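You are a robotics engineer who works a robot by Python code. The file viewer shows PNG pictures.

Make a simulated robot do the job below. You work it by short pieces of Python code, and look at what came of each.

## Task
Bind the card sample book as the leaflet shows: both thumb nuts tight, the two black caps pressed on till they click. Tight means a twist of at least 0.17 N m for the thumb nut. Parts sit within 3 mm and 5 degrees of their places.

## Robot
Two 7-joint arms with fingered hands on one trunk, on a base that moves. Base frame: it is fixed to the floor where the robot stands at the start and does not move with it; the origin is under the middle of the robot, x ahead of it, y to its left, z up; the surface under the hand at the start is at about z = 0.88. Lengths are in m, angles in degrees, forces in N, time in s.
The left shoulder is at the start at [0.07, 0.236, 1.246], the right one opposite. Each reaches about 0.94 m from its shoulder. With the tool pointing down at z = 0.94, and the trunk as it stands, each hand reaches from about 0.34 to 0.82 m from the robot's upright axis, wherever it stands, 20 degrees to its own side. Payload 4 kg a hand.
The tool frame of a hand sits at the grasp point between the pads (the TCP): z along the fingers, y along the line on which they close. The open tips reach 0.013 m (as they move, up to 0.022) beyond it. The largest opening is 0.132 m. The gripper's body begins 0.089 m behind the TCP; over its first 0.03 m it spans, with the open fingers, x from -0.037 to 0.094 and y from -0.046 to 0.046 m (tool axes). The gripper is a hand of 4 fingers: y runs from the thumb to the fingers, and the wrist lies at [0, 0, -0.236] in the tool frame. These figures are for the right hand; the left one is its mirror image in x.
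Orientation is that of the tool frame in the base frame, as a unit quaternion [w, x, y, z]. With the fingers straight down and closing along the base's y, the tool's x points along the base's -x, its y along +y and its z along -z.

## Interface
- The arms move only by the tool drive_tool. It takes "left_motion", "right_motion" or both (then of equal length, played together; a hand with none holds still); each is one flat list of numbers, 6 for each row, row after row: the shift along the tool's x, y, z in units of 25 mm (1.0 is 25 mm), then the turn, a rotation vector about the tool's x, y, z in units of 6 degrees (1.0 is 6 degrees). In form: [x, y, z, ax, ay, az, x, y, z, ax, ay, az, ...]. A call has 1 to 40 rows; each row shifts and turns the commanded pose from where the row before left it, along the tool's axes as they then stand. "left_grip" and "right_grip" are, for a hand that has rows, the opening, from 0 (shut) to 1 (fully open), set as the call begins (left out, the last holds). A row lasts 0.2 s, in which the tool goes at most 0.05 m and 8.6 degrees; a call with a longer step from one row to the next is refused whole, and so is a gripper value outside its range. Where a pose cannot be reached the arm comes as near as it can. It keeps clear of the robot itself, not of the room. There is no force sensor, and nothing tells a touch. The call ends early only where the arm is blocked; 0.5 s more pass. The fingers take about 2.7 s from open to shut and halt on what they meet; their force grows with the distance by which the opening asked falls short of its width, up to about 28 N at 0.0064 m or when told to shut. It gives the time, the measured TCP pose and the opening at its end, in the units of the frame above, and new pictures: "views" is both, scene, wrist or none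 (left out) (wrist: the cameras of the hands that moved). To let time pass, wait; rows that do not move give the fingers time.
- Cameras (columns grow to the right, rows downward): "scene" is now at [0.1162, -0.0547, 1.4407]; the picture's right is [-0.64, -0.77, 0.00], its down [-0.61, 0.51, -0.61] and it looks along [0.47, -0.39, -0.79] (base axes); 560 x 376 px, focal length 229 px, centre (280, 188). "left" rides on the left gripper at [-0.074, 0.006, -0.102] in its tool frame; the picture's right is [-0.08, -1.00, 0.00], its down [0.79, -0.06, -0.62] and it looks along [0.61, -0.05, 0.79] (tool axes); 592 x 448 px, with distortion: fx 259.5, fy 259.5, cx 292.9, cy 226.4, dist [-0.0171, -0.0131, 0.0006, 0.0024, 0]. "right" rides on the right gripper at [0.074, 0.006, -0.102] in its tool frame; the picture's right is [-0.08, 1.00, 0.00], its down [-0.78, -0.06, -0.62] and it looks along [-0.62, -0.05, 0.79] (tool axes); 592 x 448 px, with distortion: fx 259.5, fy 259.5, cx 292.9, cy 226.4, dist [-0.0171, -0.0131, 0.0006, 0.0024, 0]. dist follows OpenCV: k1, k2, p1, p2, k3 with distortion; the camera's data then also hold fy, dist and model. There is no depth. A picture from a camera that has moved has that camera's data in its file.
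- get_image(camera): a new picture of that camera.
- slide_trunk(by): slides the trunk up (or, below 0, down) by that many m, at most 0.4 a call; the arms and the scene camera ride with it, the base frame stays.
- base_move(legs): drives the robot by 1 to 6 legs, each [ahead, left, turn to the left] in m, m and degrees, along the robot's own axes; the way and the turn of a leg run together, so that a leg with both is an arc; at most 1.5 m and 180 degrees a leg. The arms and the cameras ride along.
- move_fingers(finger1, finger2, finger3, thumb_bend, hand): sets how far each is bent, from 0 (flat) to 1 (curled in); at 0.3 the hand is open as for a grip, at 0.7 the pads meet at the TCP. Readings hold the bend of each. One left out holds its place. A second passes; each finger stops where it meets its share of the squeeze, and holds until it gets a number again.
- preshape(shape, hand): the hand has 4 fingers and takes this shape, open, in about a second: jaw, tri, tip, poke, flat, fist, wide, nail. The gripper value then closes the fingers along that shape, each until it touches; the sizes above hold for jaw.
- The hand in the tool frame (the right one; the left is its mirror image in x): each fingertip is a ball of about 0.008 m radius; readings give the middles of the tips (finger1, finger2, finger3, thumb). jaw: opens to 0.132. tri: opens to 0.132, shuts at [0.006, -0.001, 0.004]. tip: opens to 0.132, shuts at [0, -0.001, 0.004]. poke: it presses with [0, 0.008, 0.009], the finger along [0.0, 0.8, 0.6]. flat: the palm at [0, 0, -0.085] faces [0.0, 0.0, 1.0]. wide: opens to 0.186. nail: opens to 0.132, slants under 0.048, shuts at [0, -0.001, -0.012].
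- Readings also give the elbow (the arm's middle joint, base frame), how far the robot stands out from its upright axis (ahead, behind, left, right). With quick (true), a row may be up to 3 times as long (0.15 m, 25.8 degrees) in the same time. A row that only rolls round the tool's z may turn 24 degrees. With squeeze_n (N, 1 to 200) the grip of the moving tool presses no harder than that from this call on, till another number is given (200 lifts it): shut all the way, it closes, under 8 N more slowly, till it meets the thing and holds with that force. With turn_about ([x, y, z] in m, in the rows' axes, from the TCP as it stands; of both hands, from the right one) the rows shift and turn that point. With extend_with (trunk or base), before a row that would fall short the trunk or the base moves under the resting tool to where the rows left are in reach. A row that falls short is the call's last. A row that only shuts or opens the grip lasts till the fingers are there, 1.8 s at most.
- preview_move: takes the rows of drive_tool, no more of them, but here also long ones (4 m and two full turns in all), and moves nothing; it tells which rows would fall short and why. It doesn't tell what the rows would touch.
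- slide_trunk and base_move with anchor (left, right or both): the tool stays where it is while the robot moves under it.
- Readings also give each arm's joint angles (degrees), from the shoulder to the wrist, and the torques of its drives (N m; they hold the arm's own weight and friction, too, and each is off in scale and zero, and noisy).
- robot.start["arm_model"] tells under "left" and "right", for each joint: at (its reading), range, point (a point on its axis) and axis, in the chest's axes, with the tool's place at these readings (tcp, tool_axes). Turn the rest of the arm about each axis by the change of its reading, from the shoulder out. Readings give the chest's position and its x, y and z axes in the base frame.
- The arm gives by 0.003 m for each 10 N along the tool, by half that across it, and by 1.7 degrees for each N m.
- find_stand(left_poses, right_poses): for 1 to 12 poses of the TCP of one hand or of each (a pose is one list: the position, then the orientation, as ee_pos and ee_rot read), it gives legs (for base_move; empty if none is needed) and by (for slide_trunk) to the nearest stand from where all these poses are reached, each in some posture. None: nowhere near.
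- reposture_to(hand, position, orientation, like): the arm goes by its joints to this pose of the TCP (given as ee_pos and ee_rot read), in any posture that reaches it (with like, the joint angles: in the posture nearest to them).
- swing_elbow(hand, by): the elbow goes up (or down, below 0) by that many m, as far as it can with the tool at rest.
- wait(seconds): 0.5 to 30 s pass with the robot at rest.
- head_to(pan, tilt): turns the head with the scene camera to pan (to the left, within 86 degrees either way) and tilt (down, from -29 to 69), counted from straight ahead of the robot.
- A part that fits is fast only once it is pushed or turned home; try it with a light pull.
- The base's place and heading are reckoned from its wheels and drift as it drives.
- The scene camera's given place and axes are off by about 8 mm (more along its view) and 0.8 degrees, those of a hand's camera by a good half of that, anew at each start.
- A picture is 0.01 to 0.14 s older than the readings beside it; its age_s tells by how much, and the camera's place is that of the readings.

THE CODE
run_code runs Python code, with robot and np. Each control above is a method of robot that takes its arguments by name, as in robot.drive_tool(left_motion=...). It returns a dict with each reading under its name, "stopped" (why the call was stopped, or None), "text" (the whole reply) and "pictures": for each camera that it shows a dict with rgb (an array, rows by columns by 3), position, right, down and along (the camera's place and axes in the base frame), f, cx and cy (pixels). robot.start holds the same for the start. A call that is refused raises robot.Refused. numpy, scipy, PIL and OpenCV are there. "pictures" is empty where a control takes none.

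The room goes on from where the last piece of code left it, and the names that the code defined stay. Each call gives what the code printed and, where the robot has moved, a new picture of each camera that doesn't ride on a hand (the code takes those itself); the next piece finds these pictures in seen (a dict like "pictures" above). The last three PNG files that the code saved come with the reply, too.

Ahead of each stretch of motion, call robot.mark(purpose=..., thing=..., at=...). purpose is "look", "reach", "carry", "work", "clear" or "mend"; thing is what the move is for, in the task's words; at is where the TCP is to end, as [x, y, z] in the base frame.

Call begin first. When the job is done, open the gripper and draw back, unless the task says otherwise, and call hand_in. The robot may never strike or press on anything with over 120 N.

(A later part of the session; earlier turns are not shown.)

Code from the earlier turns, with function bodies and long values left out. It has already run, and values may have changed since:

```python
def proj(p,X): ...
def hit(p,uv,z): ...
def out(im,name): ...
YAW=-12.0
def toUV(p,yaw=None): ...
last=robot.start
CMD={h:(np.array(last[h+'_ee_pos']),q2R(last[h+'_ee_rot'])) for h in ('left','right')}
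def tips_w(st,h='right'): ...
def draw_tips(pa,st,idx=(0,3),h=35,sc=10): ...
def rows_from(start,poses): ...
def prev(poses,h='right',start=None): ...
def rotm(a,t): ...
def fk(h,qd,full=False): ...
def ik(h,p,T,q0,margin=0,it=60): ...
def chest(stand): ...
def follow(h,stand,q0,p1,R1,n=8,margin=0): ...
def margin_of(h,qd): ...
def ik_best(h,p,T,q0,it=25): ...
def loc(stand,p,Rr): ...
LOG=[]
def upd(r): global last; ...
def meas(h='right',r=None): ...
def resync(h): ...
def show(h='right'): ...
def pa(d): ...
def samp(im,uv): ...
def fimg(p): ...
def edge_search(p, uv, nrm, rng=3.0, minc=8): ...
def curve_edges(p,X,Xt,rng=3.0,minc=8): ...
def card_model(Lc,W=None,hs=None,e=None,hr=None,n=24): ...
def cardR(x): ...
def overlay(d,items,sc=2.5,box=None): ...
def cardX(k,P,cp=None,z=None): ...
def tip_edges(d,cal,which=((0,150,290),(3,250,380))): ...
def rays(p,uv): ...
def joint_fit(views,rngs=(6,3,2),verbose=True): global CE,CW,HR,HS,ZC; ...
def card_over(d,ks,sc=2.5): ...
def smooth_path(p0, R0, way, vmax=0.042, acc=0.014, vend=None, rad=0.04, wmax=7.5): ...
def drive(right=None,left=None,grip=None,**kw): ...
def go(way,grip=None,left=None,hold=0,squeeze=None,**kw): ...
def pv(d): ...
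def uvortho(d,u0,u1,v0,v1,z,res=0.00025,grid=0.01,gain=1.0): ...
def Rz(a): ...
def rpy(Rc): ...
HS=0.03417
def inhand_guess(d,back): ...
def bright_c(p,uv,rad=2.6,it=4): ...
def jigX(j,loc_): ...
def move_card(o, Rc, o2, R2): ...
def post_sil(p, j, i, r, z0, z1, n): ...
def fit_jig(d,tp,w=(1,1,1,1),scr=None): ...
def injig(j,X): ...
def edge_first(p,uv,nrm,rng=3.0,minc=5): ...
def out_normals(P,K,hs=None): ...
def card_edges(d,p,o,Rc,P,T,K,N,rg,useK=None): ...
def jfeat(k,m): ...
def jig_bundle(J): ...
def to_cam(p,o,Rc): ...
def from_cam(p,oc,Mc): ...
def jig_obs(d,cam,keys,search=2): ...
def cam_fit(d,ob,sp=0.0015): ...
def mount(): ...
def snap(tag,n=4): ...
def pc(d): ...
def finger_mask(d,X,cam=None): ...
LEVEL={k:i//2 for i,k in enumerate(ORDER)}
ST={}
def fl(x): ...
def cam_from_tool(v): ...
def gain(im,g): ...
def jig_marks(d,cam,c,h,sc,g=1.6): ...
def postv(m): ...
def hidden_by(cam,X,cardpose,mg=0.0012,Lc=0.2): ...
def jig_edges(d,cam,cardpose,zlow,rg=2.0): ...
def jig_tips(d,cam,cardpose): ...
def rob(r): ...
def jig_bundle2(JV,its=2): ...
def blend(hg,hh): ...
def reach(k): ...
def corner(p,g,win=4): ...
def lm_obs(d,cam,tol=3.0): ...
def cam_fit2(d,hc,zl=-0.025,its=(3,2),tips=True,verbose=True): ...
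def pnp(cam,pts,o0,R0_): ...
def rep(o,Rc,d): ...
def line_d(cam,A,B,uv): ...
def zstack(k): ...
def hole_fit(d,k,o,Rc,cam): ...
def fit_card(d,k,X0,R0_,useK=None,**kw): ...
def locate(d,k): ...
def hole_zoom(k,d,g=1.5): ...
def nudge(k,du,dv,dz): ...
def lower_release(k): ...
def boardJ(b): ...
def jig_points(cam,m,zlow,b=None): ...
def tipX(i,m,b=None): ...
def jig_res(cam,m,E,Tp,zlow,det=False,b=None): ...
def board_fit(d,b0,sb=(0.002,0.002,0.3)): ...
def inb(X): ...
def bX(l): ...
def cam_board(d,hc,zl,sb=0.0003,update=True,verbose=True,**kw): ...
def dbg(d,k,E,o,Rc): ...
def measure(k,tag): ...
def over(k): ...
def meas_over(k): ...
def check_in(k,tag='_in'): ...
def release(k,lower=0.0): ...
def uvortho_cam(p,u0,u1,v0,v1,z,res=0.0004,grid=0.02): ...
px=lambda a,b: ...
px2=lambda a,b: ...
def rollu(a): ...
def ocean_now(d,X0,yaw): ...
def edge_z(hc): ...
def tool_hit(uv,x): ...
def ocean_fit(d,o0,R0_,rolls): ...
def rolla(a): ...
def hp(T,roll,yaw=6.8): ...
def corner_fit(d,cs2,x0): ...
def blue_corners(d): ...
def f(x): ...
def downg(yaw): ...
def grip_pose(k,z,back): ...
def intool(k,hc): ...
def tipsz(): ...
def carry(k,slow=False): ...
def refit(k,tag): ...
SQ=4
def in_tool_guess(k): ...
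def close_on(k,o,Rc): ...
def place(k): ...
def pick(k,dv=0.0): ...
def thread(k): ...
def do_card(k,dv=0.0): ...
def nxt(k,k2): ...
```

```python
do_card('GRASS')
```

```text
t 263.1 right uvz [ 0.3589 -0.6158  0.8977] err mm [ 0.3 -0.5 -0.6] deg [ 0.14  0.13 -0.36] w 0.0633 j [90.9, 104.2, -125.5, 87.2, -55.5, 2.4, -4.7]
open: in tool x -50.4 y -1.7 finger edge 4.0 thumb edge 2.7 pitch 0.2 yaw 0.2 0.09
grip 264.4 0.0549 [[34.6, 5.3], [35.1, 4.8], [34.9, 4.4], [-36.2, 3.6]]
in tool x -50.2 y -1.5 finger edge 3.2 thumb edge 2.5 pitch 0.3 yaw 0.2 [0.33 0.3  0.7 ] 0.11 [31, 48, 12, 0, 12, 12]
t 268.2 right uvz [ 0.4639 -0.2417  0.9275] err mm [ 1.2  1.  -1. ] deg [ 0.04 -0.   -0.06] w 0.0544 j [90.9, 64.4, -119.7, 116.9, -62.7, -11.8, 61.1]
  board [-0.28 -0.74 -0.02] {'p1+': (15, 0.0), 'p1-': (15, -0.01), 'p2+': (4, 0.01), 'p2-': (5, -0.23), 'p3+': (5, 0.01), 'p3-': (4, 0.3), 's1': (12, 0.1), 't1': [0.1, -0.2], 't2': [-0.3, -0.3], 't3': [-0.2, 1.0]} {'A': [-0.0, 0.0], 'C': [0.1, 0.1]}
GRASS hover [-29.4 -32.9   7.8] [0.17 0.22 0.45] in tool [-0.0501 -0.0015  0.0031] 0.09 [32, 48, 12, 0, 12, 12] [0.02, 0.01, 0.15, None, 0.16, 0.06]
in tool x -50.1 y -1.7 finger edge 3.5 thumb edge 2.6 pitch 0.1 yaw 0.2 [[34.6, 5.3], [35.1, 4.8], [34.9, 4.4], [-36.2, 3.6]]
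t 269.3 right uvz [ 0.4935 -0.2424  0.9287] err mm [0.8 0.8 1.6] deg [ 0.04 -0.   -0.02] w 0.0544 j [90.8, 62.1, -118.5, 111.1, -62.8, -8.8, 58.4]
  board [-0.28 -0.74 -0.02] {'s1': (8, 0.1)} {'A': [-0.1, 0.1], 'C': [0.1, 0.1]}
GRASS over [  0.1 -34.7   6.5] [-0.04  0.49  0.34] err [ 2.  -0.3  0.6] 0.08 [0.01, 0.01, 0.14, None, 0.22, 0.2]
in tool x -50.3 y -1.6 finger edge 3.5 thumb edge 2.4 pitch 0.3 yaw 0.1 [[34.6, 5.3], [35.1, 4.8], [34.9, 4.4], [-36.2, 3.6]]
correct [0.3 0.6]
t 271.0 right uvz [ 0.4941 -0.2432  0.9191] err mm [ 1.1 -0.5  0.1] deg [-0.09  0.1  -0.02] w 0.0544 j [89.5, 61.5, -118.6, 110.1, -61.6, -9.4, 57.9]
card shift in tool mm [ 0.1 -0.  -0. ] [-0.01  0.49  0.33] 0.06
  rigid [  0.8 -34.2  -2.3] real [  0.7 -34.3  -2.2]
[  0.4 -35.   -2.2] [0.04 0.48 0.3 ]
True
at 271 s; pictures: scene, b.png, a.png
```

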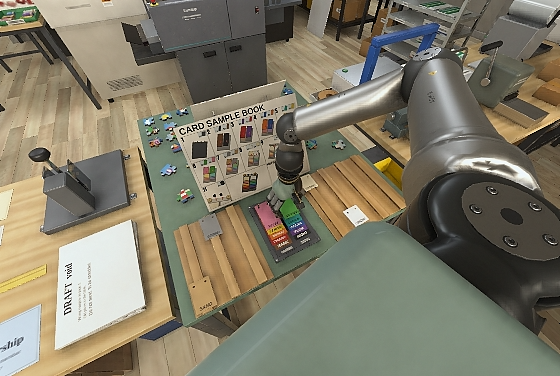

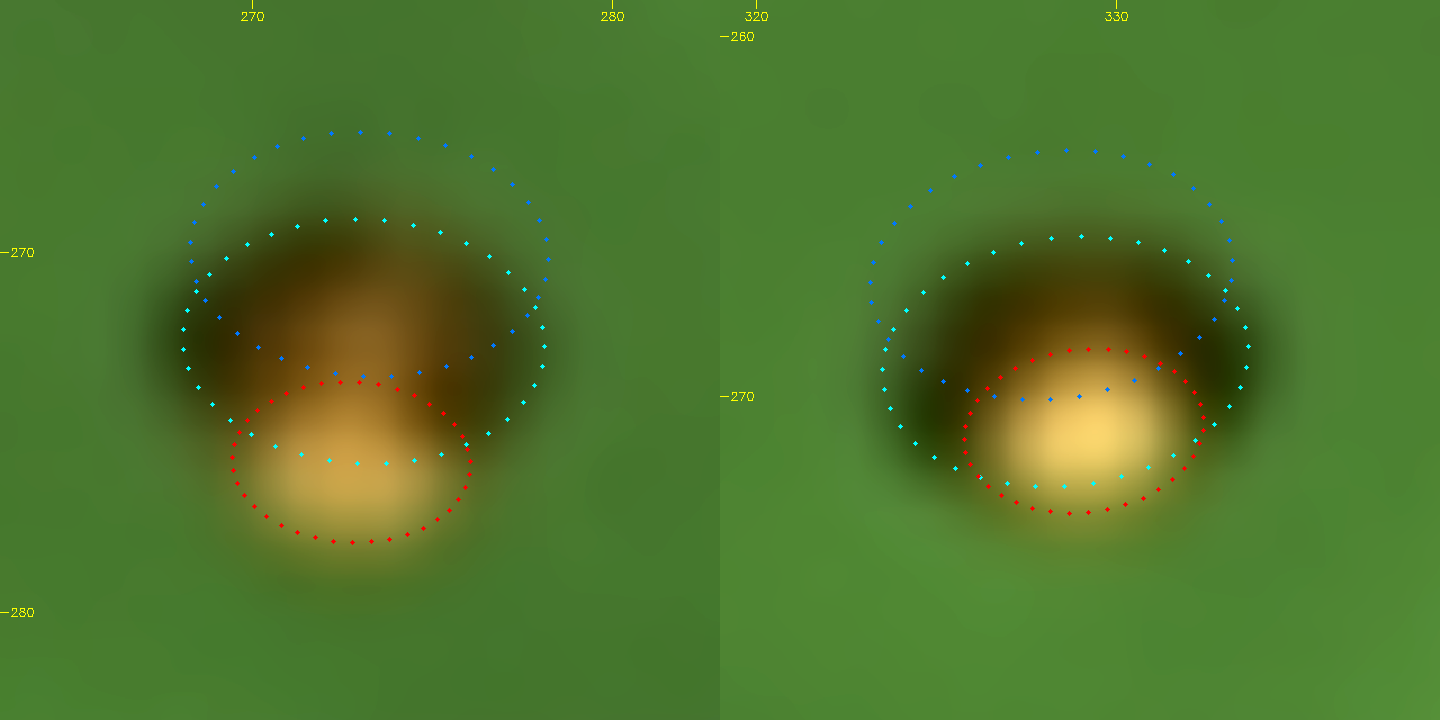

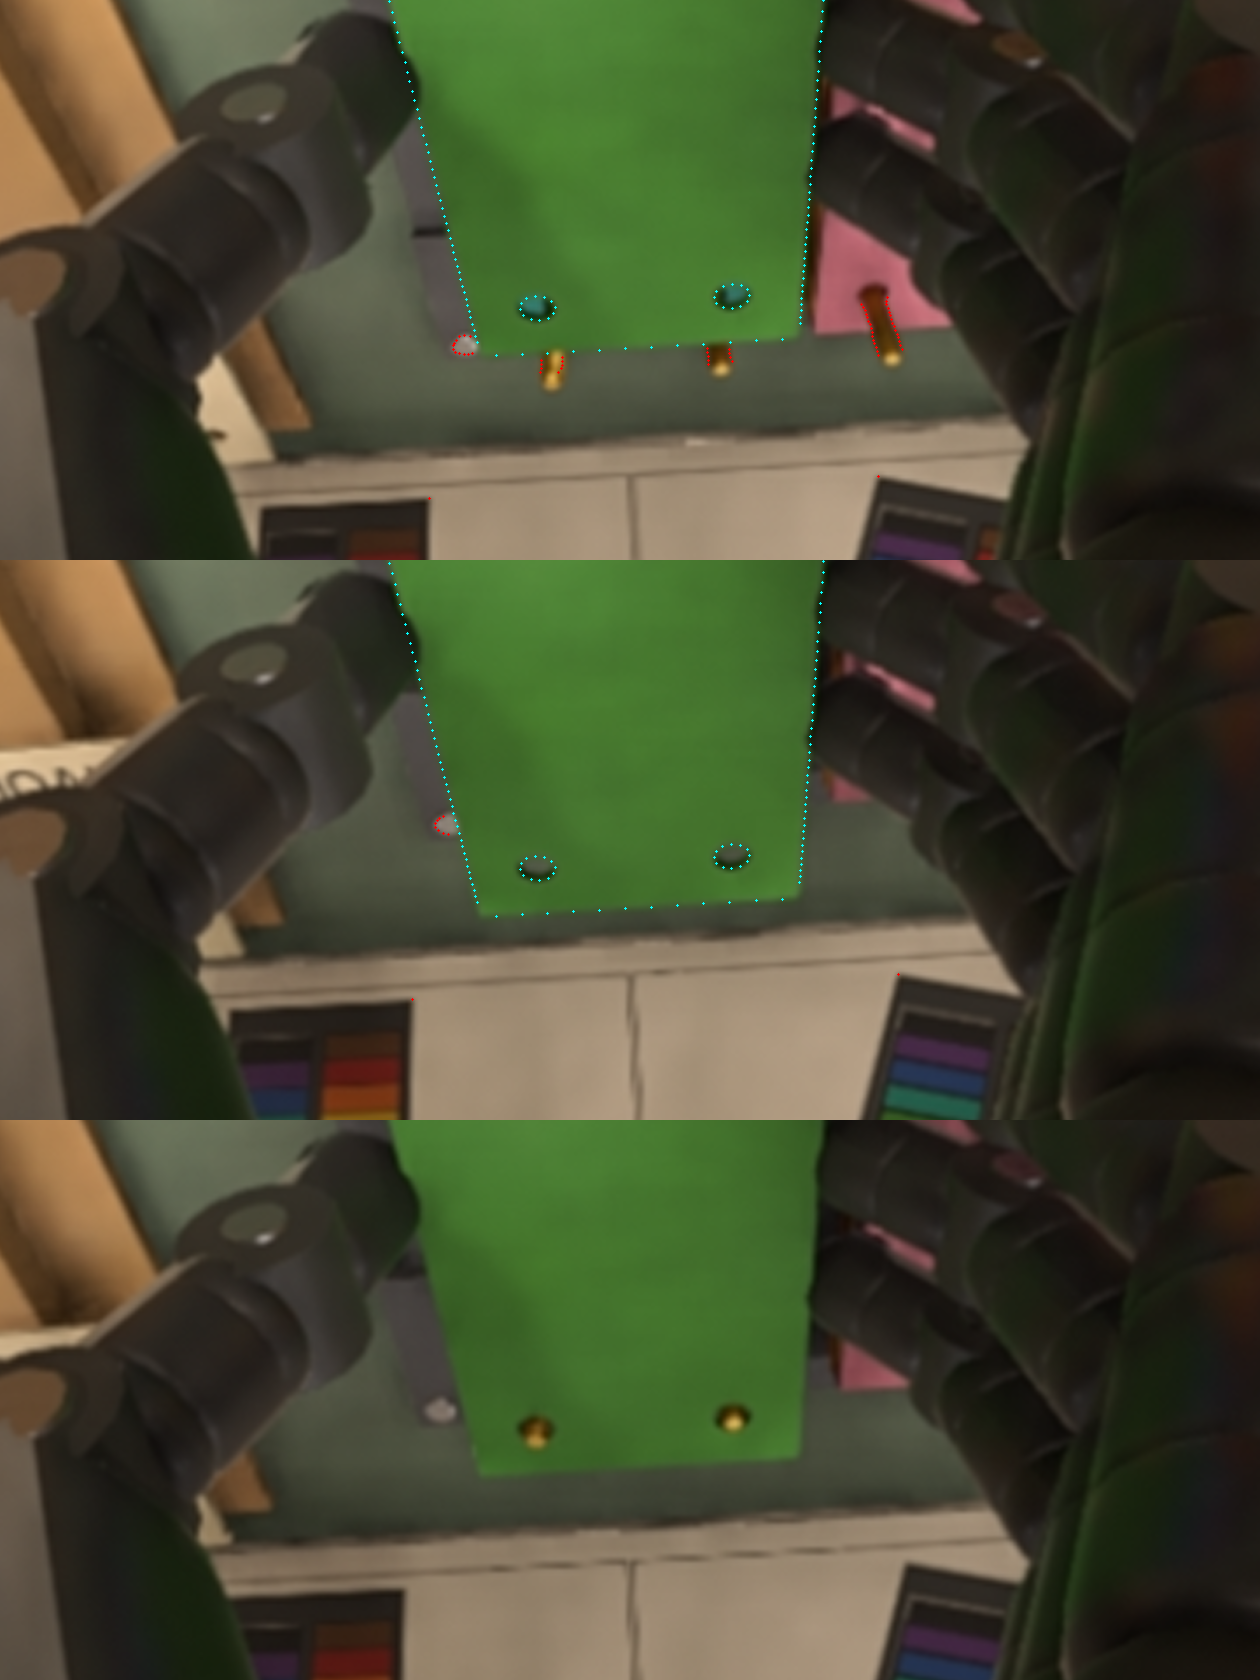

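```python
nxt('GRASS','SAND')
```

```text
GRASS lies at [ -0.6 -33.7 -18.3] [-0.    0.08  0.37] 0.07 [60, 60, 11, 0, 0, 0] expected z -19.5 board [ -0.02  -0.76 -16.63]
t 275.9 right uvz [0.3477 0.0969 0.9213] err mm [ 0.7 -0.9 -1.7] deg [-0.09  0.09  0.18] w 0.0633 j [84.1, 5.6, -112.2, 107.9, -69.0, -13.0, 112.8]
SAND at [0.3822 0.0964 0.9032] [0.03 0.4  0.19] expected [0.391  0.0965 0.    ] 0.13 [60, 59, 10, 0, 6, 12] [-0.04, -0.01, 0.64, None, -0.01, -0.4] 26.8
[[39.7, 5.4], [39.2, 4.9], [39.5, 5.1], [-42.0, 4.1]]
at 276 s; pictures: scene, b.png, a.png
```

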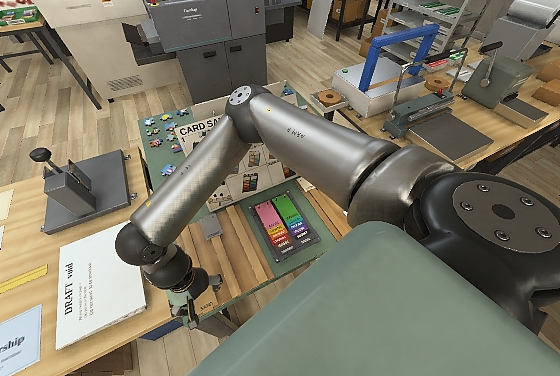

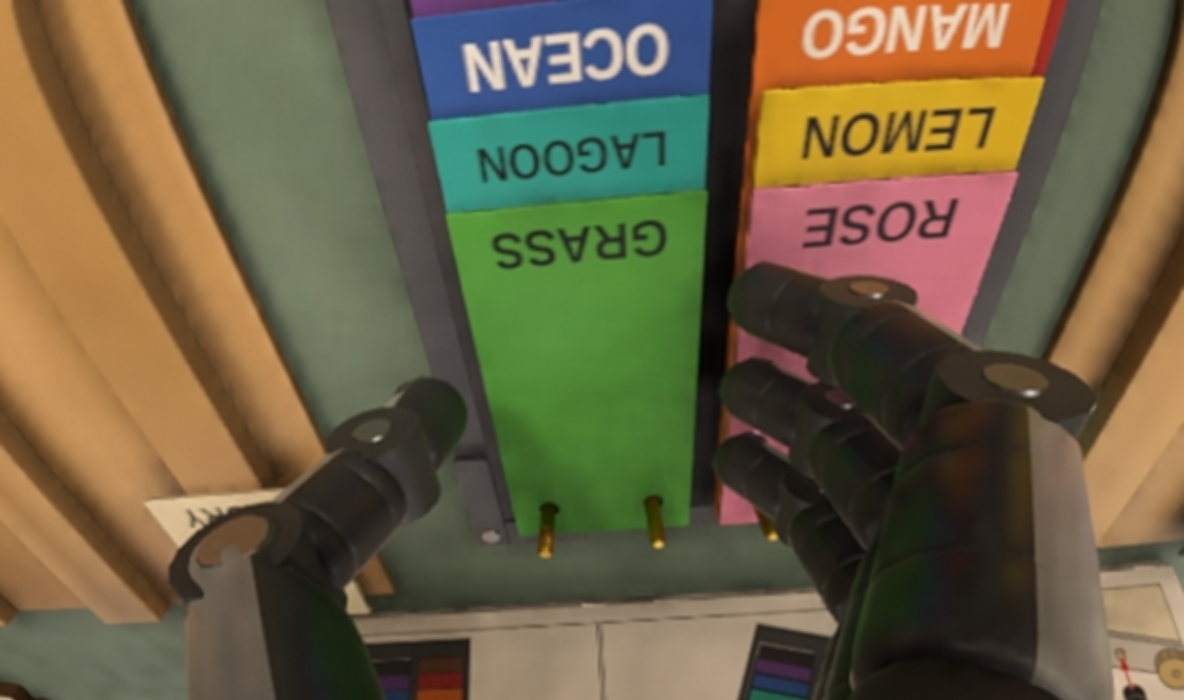

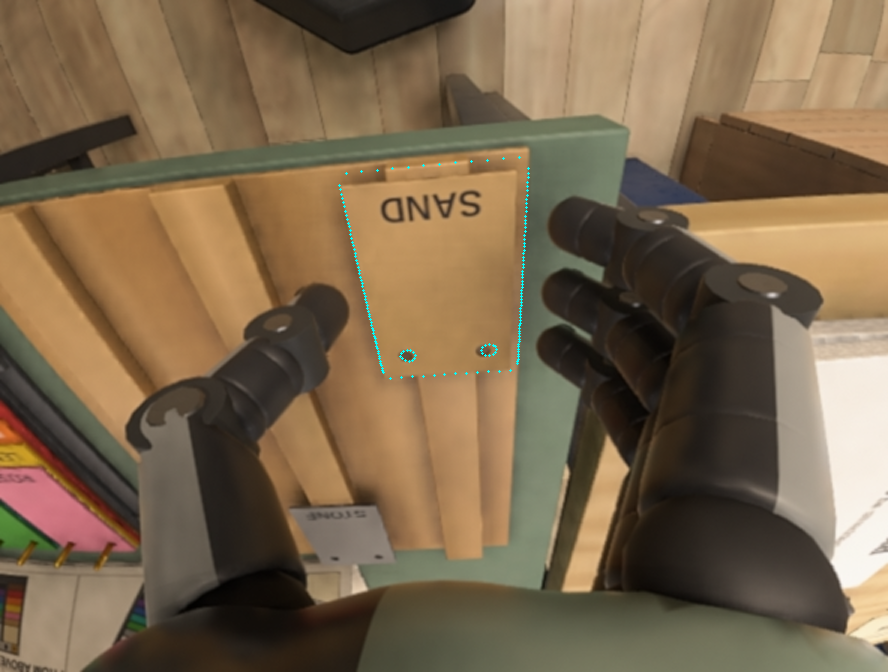

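```python
k='SAND'; d=LOG[-1]; p=pc(d)
g=d['p']['rgb'].astype(float).mean(2)
def dark_c(c,h=7):
    u0,v0=int(c[0])-h,int(c[1])-h; a=g[v0:v0+2*h+1,u0:u0+2*h+1]; w=np.clip(np.median(a)-a-8,0,None); Y,X=np.mgrid[:2*h+1,:2*h+1]; return np.array([u0+(w*X).sum()/w.sum(),v0+(w*Y).sum()/w.sum()])
h1,h2=dark_c((272,236)),dark_c((325,233)); A,B=hit(p,h1,0.8945),hit(p,h2,0.8945); print(np.round(toUV(A),4),np.round(toUV(B),4),np.linalg.norm(A-B))
o,Rc,inf=fit_card(d,k,(A+B)/2,Rz(YAW),rngs=(2.5,2,2),cam=p,prior=(0.002,0.002,0.001,0.25,0.25,2)); print(np.round(toUV(o),4),rpy(Rc),inf['res'],inf['n'],inf['bias'])
out(gain(overlay(d,[(proj(p,inf['X']),(0,255,255))],5,(205,90,375,270)),1.2),'a.png')
```

```text
[0.3896 0.0771 0.8945] [0.39   0.1118 0.8945] 0.034694241133016564
[0.3886 0.0943 0.8957] [0.25 0.09 0.28] 0.09 [48, 60, 10, 0, 12, 12] [0.0, 0.01, 0.15, None, 0.1, -0.09]
at 276 s; pictures: a.png
```

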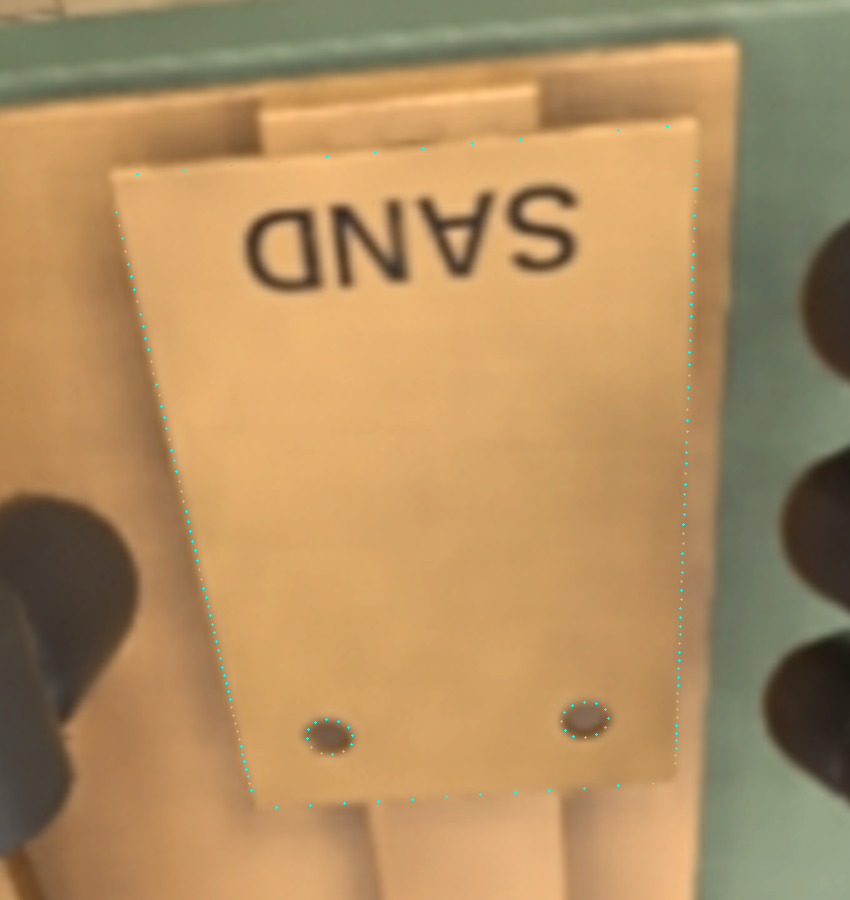

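```python
def fit_h(d,k,o,Rc,cam,prior):
    g=d['p']['rgb'].astype(float).mean(2); pts=[]
    for sg in (-1,1):
        c=proj(cam,o+Rc.apply([0,sg*HS/2,0])); h=8
        for _ in range(2):
            u0,v0=int(round(c[0]))-h,int(round(c[1]))-h; a=g[v0:v0+2*h+1,u0:u0+2*h+1]; w=np.clip(np.median(a)-a-10,0,None); Y,X=np.mgrid[:2*h+1,:2*h+1]
            if w.sum()<50: break
            c=np.array([u0+(w*X).sum()/w.sum(),v0+(w*Y).sum()/w.sum()]); h=7
        pts.append(hit(cam,c,o[2]))
    if abs(np.linalg.norm(pts[0]-pts[1])-HS)<0.0015: o=(pts[0]+pts[1])/2
    return fit_card(d,k,o,Rc,rngs=(3.5,2.5,2),cam=cam,prior=prior)
def close_on(k,o,Rc):
    drive([CMD['right']],grip=0.0,squeeze_n=SQ); w=last['right_gripper_width']
    if w>0.0585: drive([CMD['right']]); w=last['right_gripper_width']
    print('grip',last['time'],w,tipsz())
    d=snap(k+'_grip',3); p=pc(d)
    o,Rc,inf=fit_h(d,k,o,Rc,p,(0.003,0.003,0.002,2,2,2))
    ST[k]['hc']=ST[k]['hg']=to_cam(p,o,Rc); print(intool(k,ST[k]['hc']),rpy(Rc),inf['res'],inf['n']); out(overlay(d,[(proj(p,inf['X']),(0,255,255))],2),'a.png')
    c,zf,zt,pt=edge_z(ST[k]['hc'])
    return 0.051<w<0.0595 and inf['res']<0.2 and 0.002<zt<0.0038 and 0.0028<zf<0.0051
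def pick(k,dv=0.0):
    d=LOG[-1]; e=0.5*((pa(d)['position']-pc(d)['position'])+(np.array(d['st']['right_ee_pos'])-d['cmd'][0]))
    o,Rc=ST[k]['o']+0.7*e,ST[k]['Rc']; o[2]=0.7*o[2]+0.3*0.8945
    Rk=downg(YAW+rpy(Rc)[2]); P=o-Rk.apply(in_tool_guess(k)+[0,-dv,-0.0003])
    go([(P+[0,0,0.012],Rk),(P,Rk)],acc=0.007,vend=0.004,rad=0.008)
    for it in range(2):
        d=snap(k+'_open',4); o,Rc,inf=fit_h(d,k,o,ST[k]['Rc'],pc(d),(0.003,0.003,0.002,0.4,0.6,2)); hc=to_cam(pc(d),o,Rc); c,zf,zt,pt=edge_z(hc); print('open:',intool(k,hc),inf['res'])
        dz=0.0035-c[2]
        if abs(dz)>0.0025 or inf['res']>0.2: out(overlay(d,[(proj(pc(d),inf['X']),(0,255,255))],2),'a.png'); return False
        if abs(dz)<0.00055: break
        P,Rr=CMD['right']; drive([(P+[0,0,np.clip(dz,-0.0015,0.002)],Rr)])
    return close_on(k,o,Rc)
ST[k]=dict(o=o,Rc=Rc,inf=inf,sc=34)
do_card('SAND')
```

```text
t 276.9 right uvz [0.3469 0.0944 0.8983] err mm [ 1.4 -0.1 -0.3] deg [-0.2   0.09 -0.1 ] w 0.0633 j [81.5, 5.5, -114.0, 105.8, -67.2, -15.2, 110.8]
open: in tool x -43.2 y -0.6 finger edge 5.2 thumb edge 4.3 pitch 0.1 yaw 0.2 0.09
open: in tool x -43.4 y -0.5 finger edge 3.7 thumb edge 3.0 pitch 0.2 yaw 0.3 0.1
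grip 278.3 0.0555 [[32.1, 5.3], [33.5, 5.3], [35.0, 6.7], [-40.1, 4.5]]
in tool x -43.1 y -4.1 finger edge 3.2 thumb edge 2.7 pitch 0.3 yaw 1.5 [0.5  0.33 1.82] 0.13 [27, 48, 11, 0, 12, 12]
t 281.8 right uvz [ 0.471  -0.1735  0.9284] err mm [ 0.5 -0.9 -0.3] deg [-0.19 -0.04 -0.08] w 0.055 j [92.3, 51.8, -121.4, 115.6, -61.5, -11.0, 73.8]
  board [-0.14 -0.92 -0.02] {'p0+': (4, -0.13), 'p0-': (4, 0.15), 'p1+': (5, 0.03), 'p1-': (4, -0.28), 'p2+': (13, -0.11), 'p2-': (13, 0.04), 'p3+': (13, -0.04), 'p3-': (10, 0.87), 's0': (16, -0.02), 't0': [-0.2, 0.3], 't1': [-0.2, -0.2], 't2': [-0.3, 0.1], 't3': [-0.0, 0.9]} {'A': [-0.0, -0.0], 'B': [-0.0, -0.0]}
SAND hover [-30.2  33.6   9.2] [ 0.29 -0.32  0.08] in tool [-0.0428 -0.0027  0.0026] 0.11 [29, 46, 12, 0, 12, 12] [0.01, 0.01, 0.18, None, -0.0, 0.19]
in tool x -42.8 y -3.7 finger edge 3.2 thumb edge 2.6 pitch -0.4 yaw 1.3 [[32.4, 4.8], [33.5, 5.3], [33.8, 5.2], [-38.1, 2.8]]
t 283.0 right uvz [ 0.5008 -0.1714  0.9264] err mm [0.8 0.7 0.2] deg [ 0.14  0.11 -0.13] w 0.055 j [93.6, 49.6, -122.5, 109.9, -60.0, -7.2, 70.5]
  board [-0.09 -0.9  -0.02] {'p2+': (13, -0.16), 'p2-': (3, -0.55), 's0': (6, -0.18), 't2': [-0.1, -0.1]} {'A': [0.2, 0.1], 'B': [0.0, -0.0]}
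SAND over [-0.2 36.4  6. ] [ 0.43 -0.04  0.31] err [1.2 2.  0.3] 0.1 [-0.0, 0.02, 0.11, None, 0.05, 0.02]
in tool x -42.9 y -3.7 finger edge 3.1 thumb edge 2.5 pitch -0.1 yaw 1.3 [[32.4, 4.8], [33.5, 5.3], [33.8, 5.2], [-38.1, 2.8]]
False
at 283 s; pictures: scene, a.png
```

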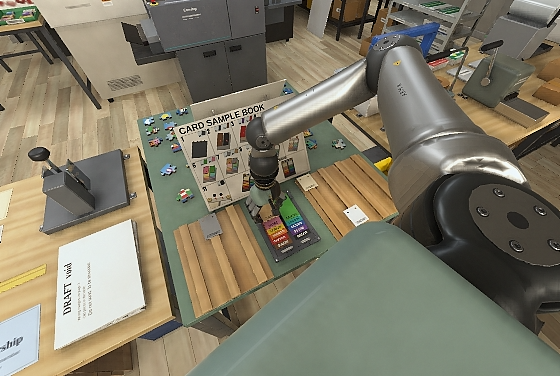

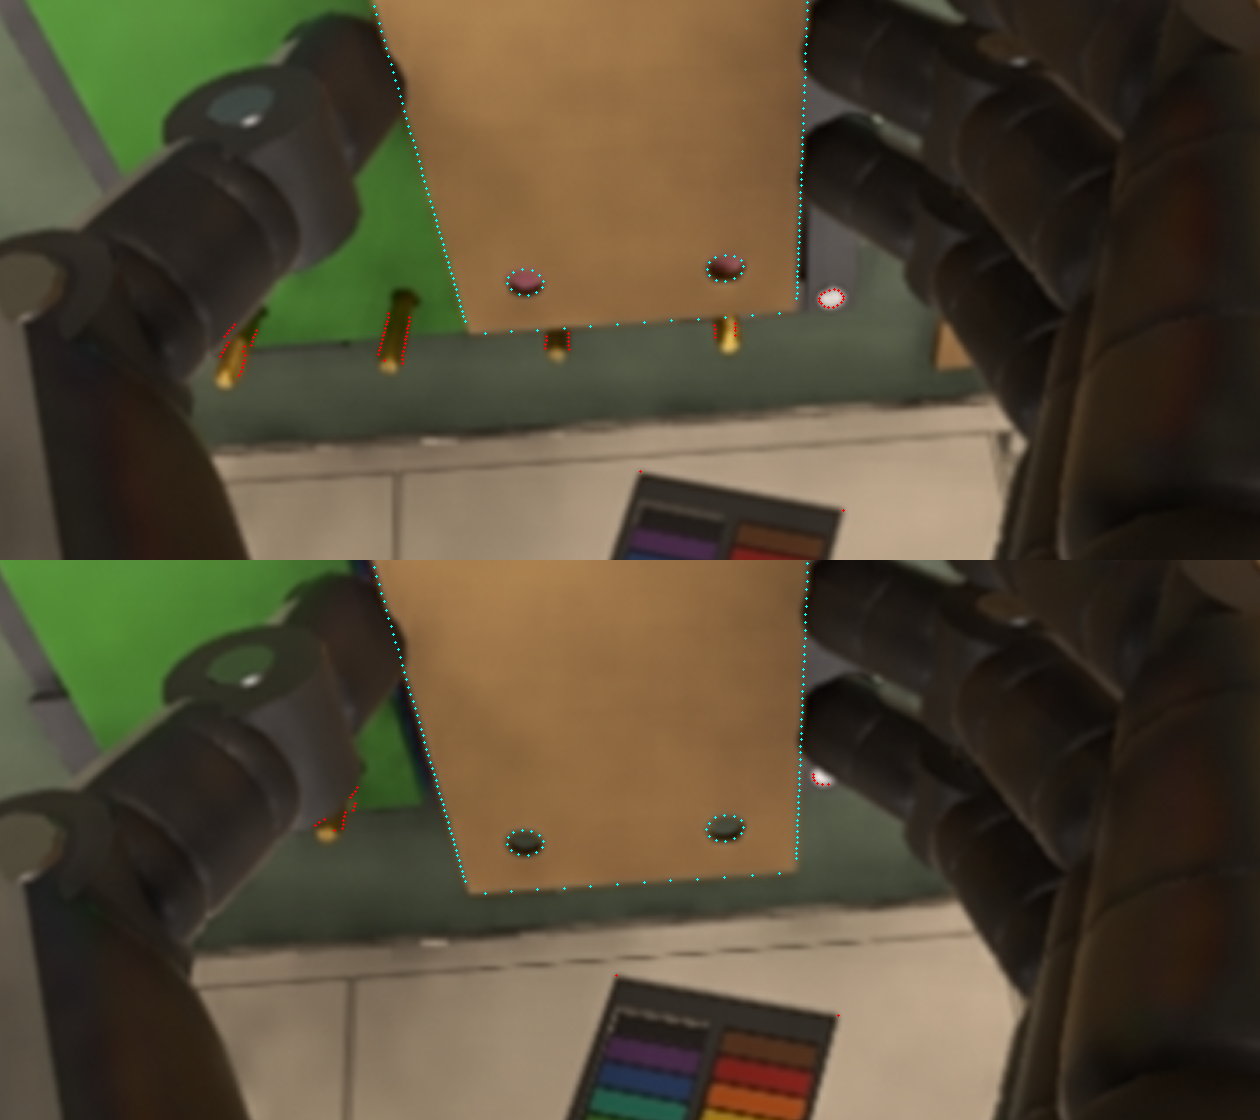

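```python
im=thread('SAND'); out(im,'a.png'); print(ST['SAND']['ok'])
```

```text
correct [-0.1 -1.3]
t 284.7 right uvz [ 0.5016 -0.1721  0.9183] err mm [ 1.8  1.4 -0.3] deg [ 0.04 -0.02 -0.13] w 0.055 j [92.7, 49.4, -122.7, 109.0, -59.2, -7.6, 69.8]
card shift in tool mm [ 0.2 -0.  -0.2] [0.37 0.26 0.21] 0.06
  rigid [ 0.5 33.8 -2.3] real [ 0.3 33.8 -2.1]
[ 0.3 32.9 -2.1] [0.37 0.24 0.26]
True
at 285 s; pictures: scene, b.png, a.png
```

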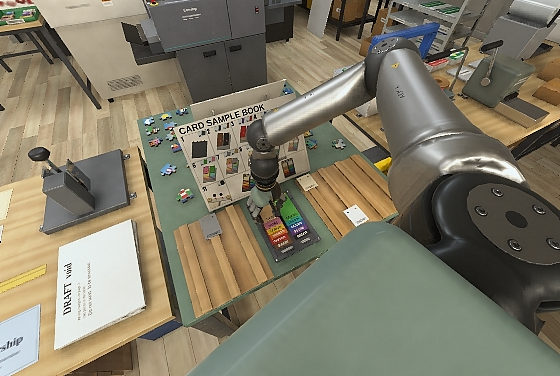

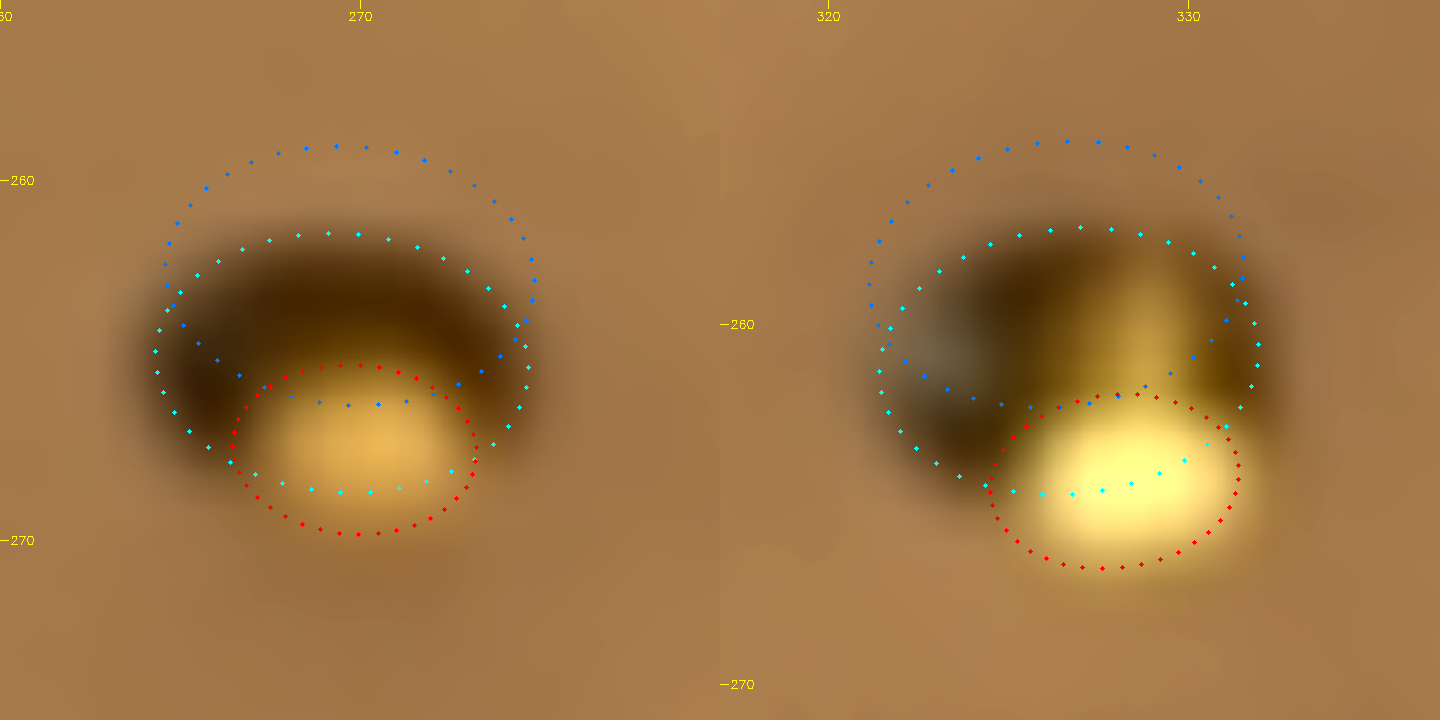

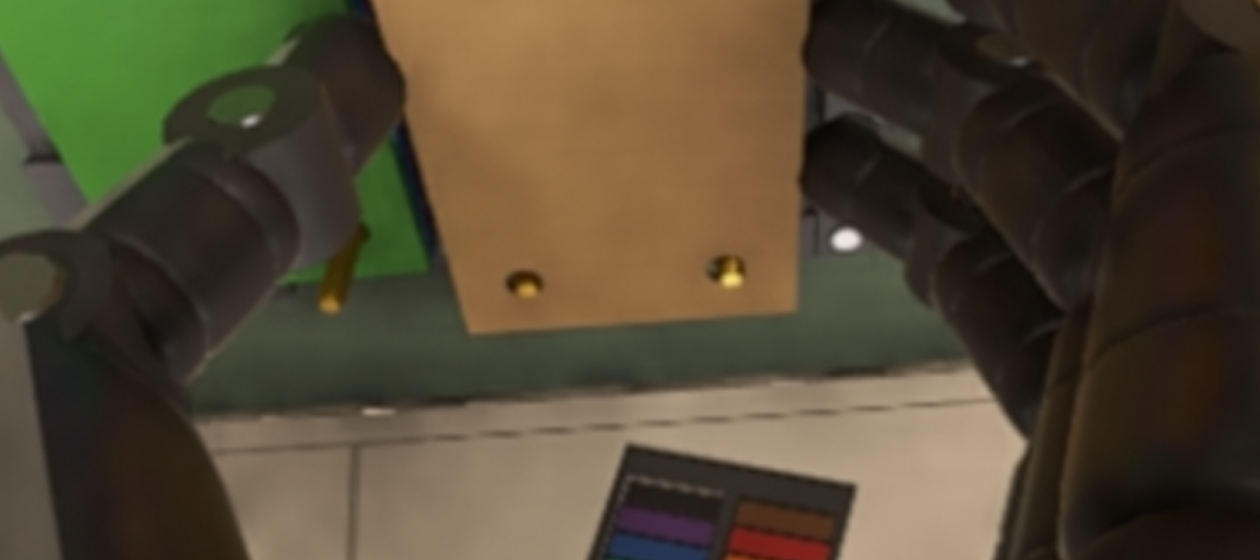

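```python
def zstack(k): return -0.0295+0.0023*(LEVEL[k]+1)
nxt('SAND','STONE')
```

```text
SAND lies at [  0.1  34.7 -15.6] [-0.    0.09  0.23] 0.06 [60, 60, 11, 0, 0, 0] expected z -15.7 board [ -0.19  -0.73 -21.15]
t 288.9 right uvz [0.5485 0.0144 0.9218] err mm [ 4.7 -0.7 -1.2] deg [-0.09  0.1   0.07] w 0.0638 j [89.0, 19.5, -116.0, 86.5, -62.7, 0.8, 79.3]
STONE at [0.582  0.014  0.8955] [-0.08 -0.17  0.41] expected [0.5878 0.0138 0.    ] 0.14 [58, 60, 11, 0, 12, 12] [0.0, -0.0, 0.16, None, 0.42, -0.04] 33.6
[[38.2, 5.4], [39.7, 4.6], [39.8, 4.4], [-41.9, 3.8]]
at 289 s; pictures: scene, b.png, a.png
```

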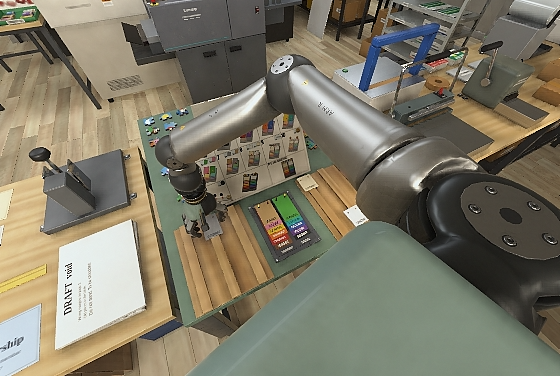

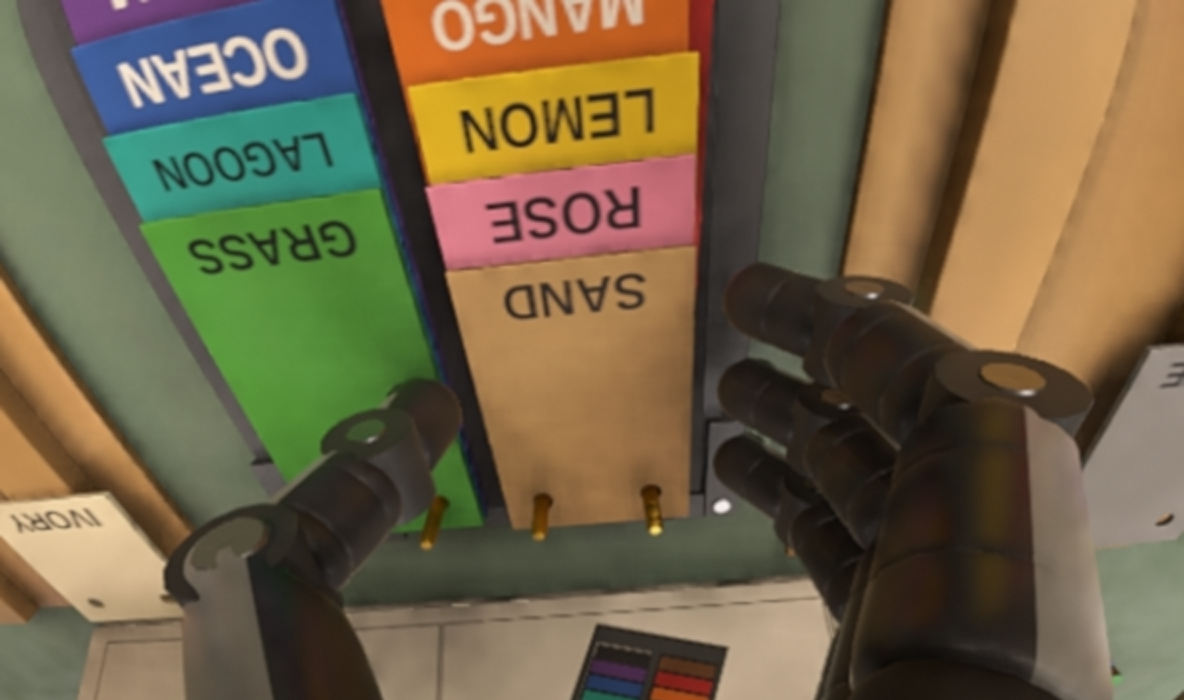

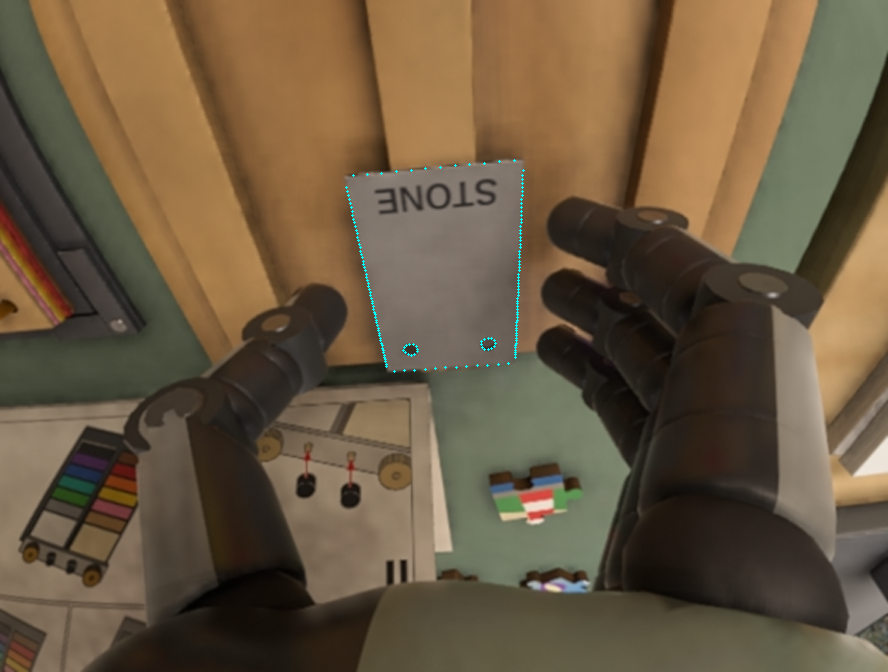

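```python
do_card('STONE')
```

```text
t 289.9 right uvz [0.5435 0.0143 0.8987] err mm [2.9 0.4 0.2] deg [-0.22  0.2  -0.34] w 0.0639 j [86.3, 18.9, -116.7, 84.9, -61.1, -0.8, 78.5]
open: in tool x -43.3 y -0.5 finger edge 4.4 thumb edge 3.3 pitch -0.3 yaw 0.3 0.14
grip 291.0 0.0548 [[34.1, 5.2], [34.8, 4.7], [34.6, 5.3], [-36.8, 3.2]]
in tool x -43.0 y -3.2 finger edge 3.9 thumb edge 2.8 pitch -0.1 yaw 0.7 [-0.03 -0.14  1.15] 0.13 [30, 46, 11, 0, 12, 12]
t 294.6 right uvz [ 0.4703 -0.2405  0.9272] err mm [ 0.2  0.6 -1.5] deg [ 0.14  0.12 -0.06] w 0.0546 j [93.9, 63.3, -122.5, 116.2, -61.8, -10.3, 62.0]
  board [-0.28 -0.86 -0.02] {'p1+': (12, -0.1), 'p1-': (12, 0.04), 'p2+': (6, 0.06), 'p2-': (7, -0.4), 'p3+': (7, -0.35), 'p3-': (6, 0.14), 's1': (10, -0.09), 't1': [0.1, -0.0], 't2': [-0.4, -0.2], 't3': [-0.3, 0.7]} {'A': [0.0, 0.1], 'C': [-0.0, -0.1]}
STONE hover [-28.8 -33.6   6.1] [-0.62 -0.06 -0.04] in tool [-0.0433 -0.0017  0.0031] 0.1 [29, 46, 12, 0, 12, 12] [-0.0, 0.01, -0.07, None, 0.12, 0.18]
in tool x -43.3 y -2.0 finger edge 4.1 thumb edge 2.3 pitch -0.1 yaw 0.5 [[34.2, 4.8], [34.6, 5.2], [34.6, 5.3], [-36.8, 3.2]]
t 295.7 right uvz [ 0.501  -0.2431  0.9281] err mm [ 1.6 -1.2 -0.3] deg [0.   0.33 0.12] w 0.0546 j [92.7, 60.6, -121.6, 109.7, -61.0, -7.5, 58.5]
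  board [-0.28 -0.86 -0.02] {'s1': (10, 0.0)} {'A': [-0.1, 0.1], 'C': [0.1, -0.0]}
STONE over [ -0.2 -33.4   6. ] [-0.59  0.46  0.46] err [ 2.  -0.1 -0.9] 0.09 [0.03, -0.01, -0.0, None, 0.1, 0.27]
in tool x -43.4 y -2.0 finger edge 4.0 thumb edge 2.3 pitch 0.2 yaw 0.4 [[34.2, 4.8], [34.6, 5.2], [34.6, 5.3], [-36.8, 3.2]]
correct [ 0.6 -0.7]
t 297.2 right uvz [ 0.5017 -0.2438  0.9207] err mm [ 1.6 -1.3 -0. ] deg [0.   0.33 0.01] w 0.0546 j [91.7, 60.0, -121.7, 108.7, -60.1, -7.8, 58.1]
card shift in tool mm [-0.2 -0.1  0.3] [-0.64  0.68  0.46] 0.07
  rigid [  0.9 -33.6  -0.7] real [  1.2 -33.6  -0.9]
[  0.8 -34.5  -0.9] [-0.62  0.57  0.45]
True
at 297 s; pictures: scene, b.png, a.png
```

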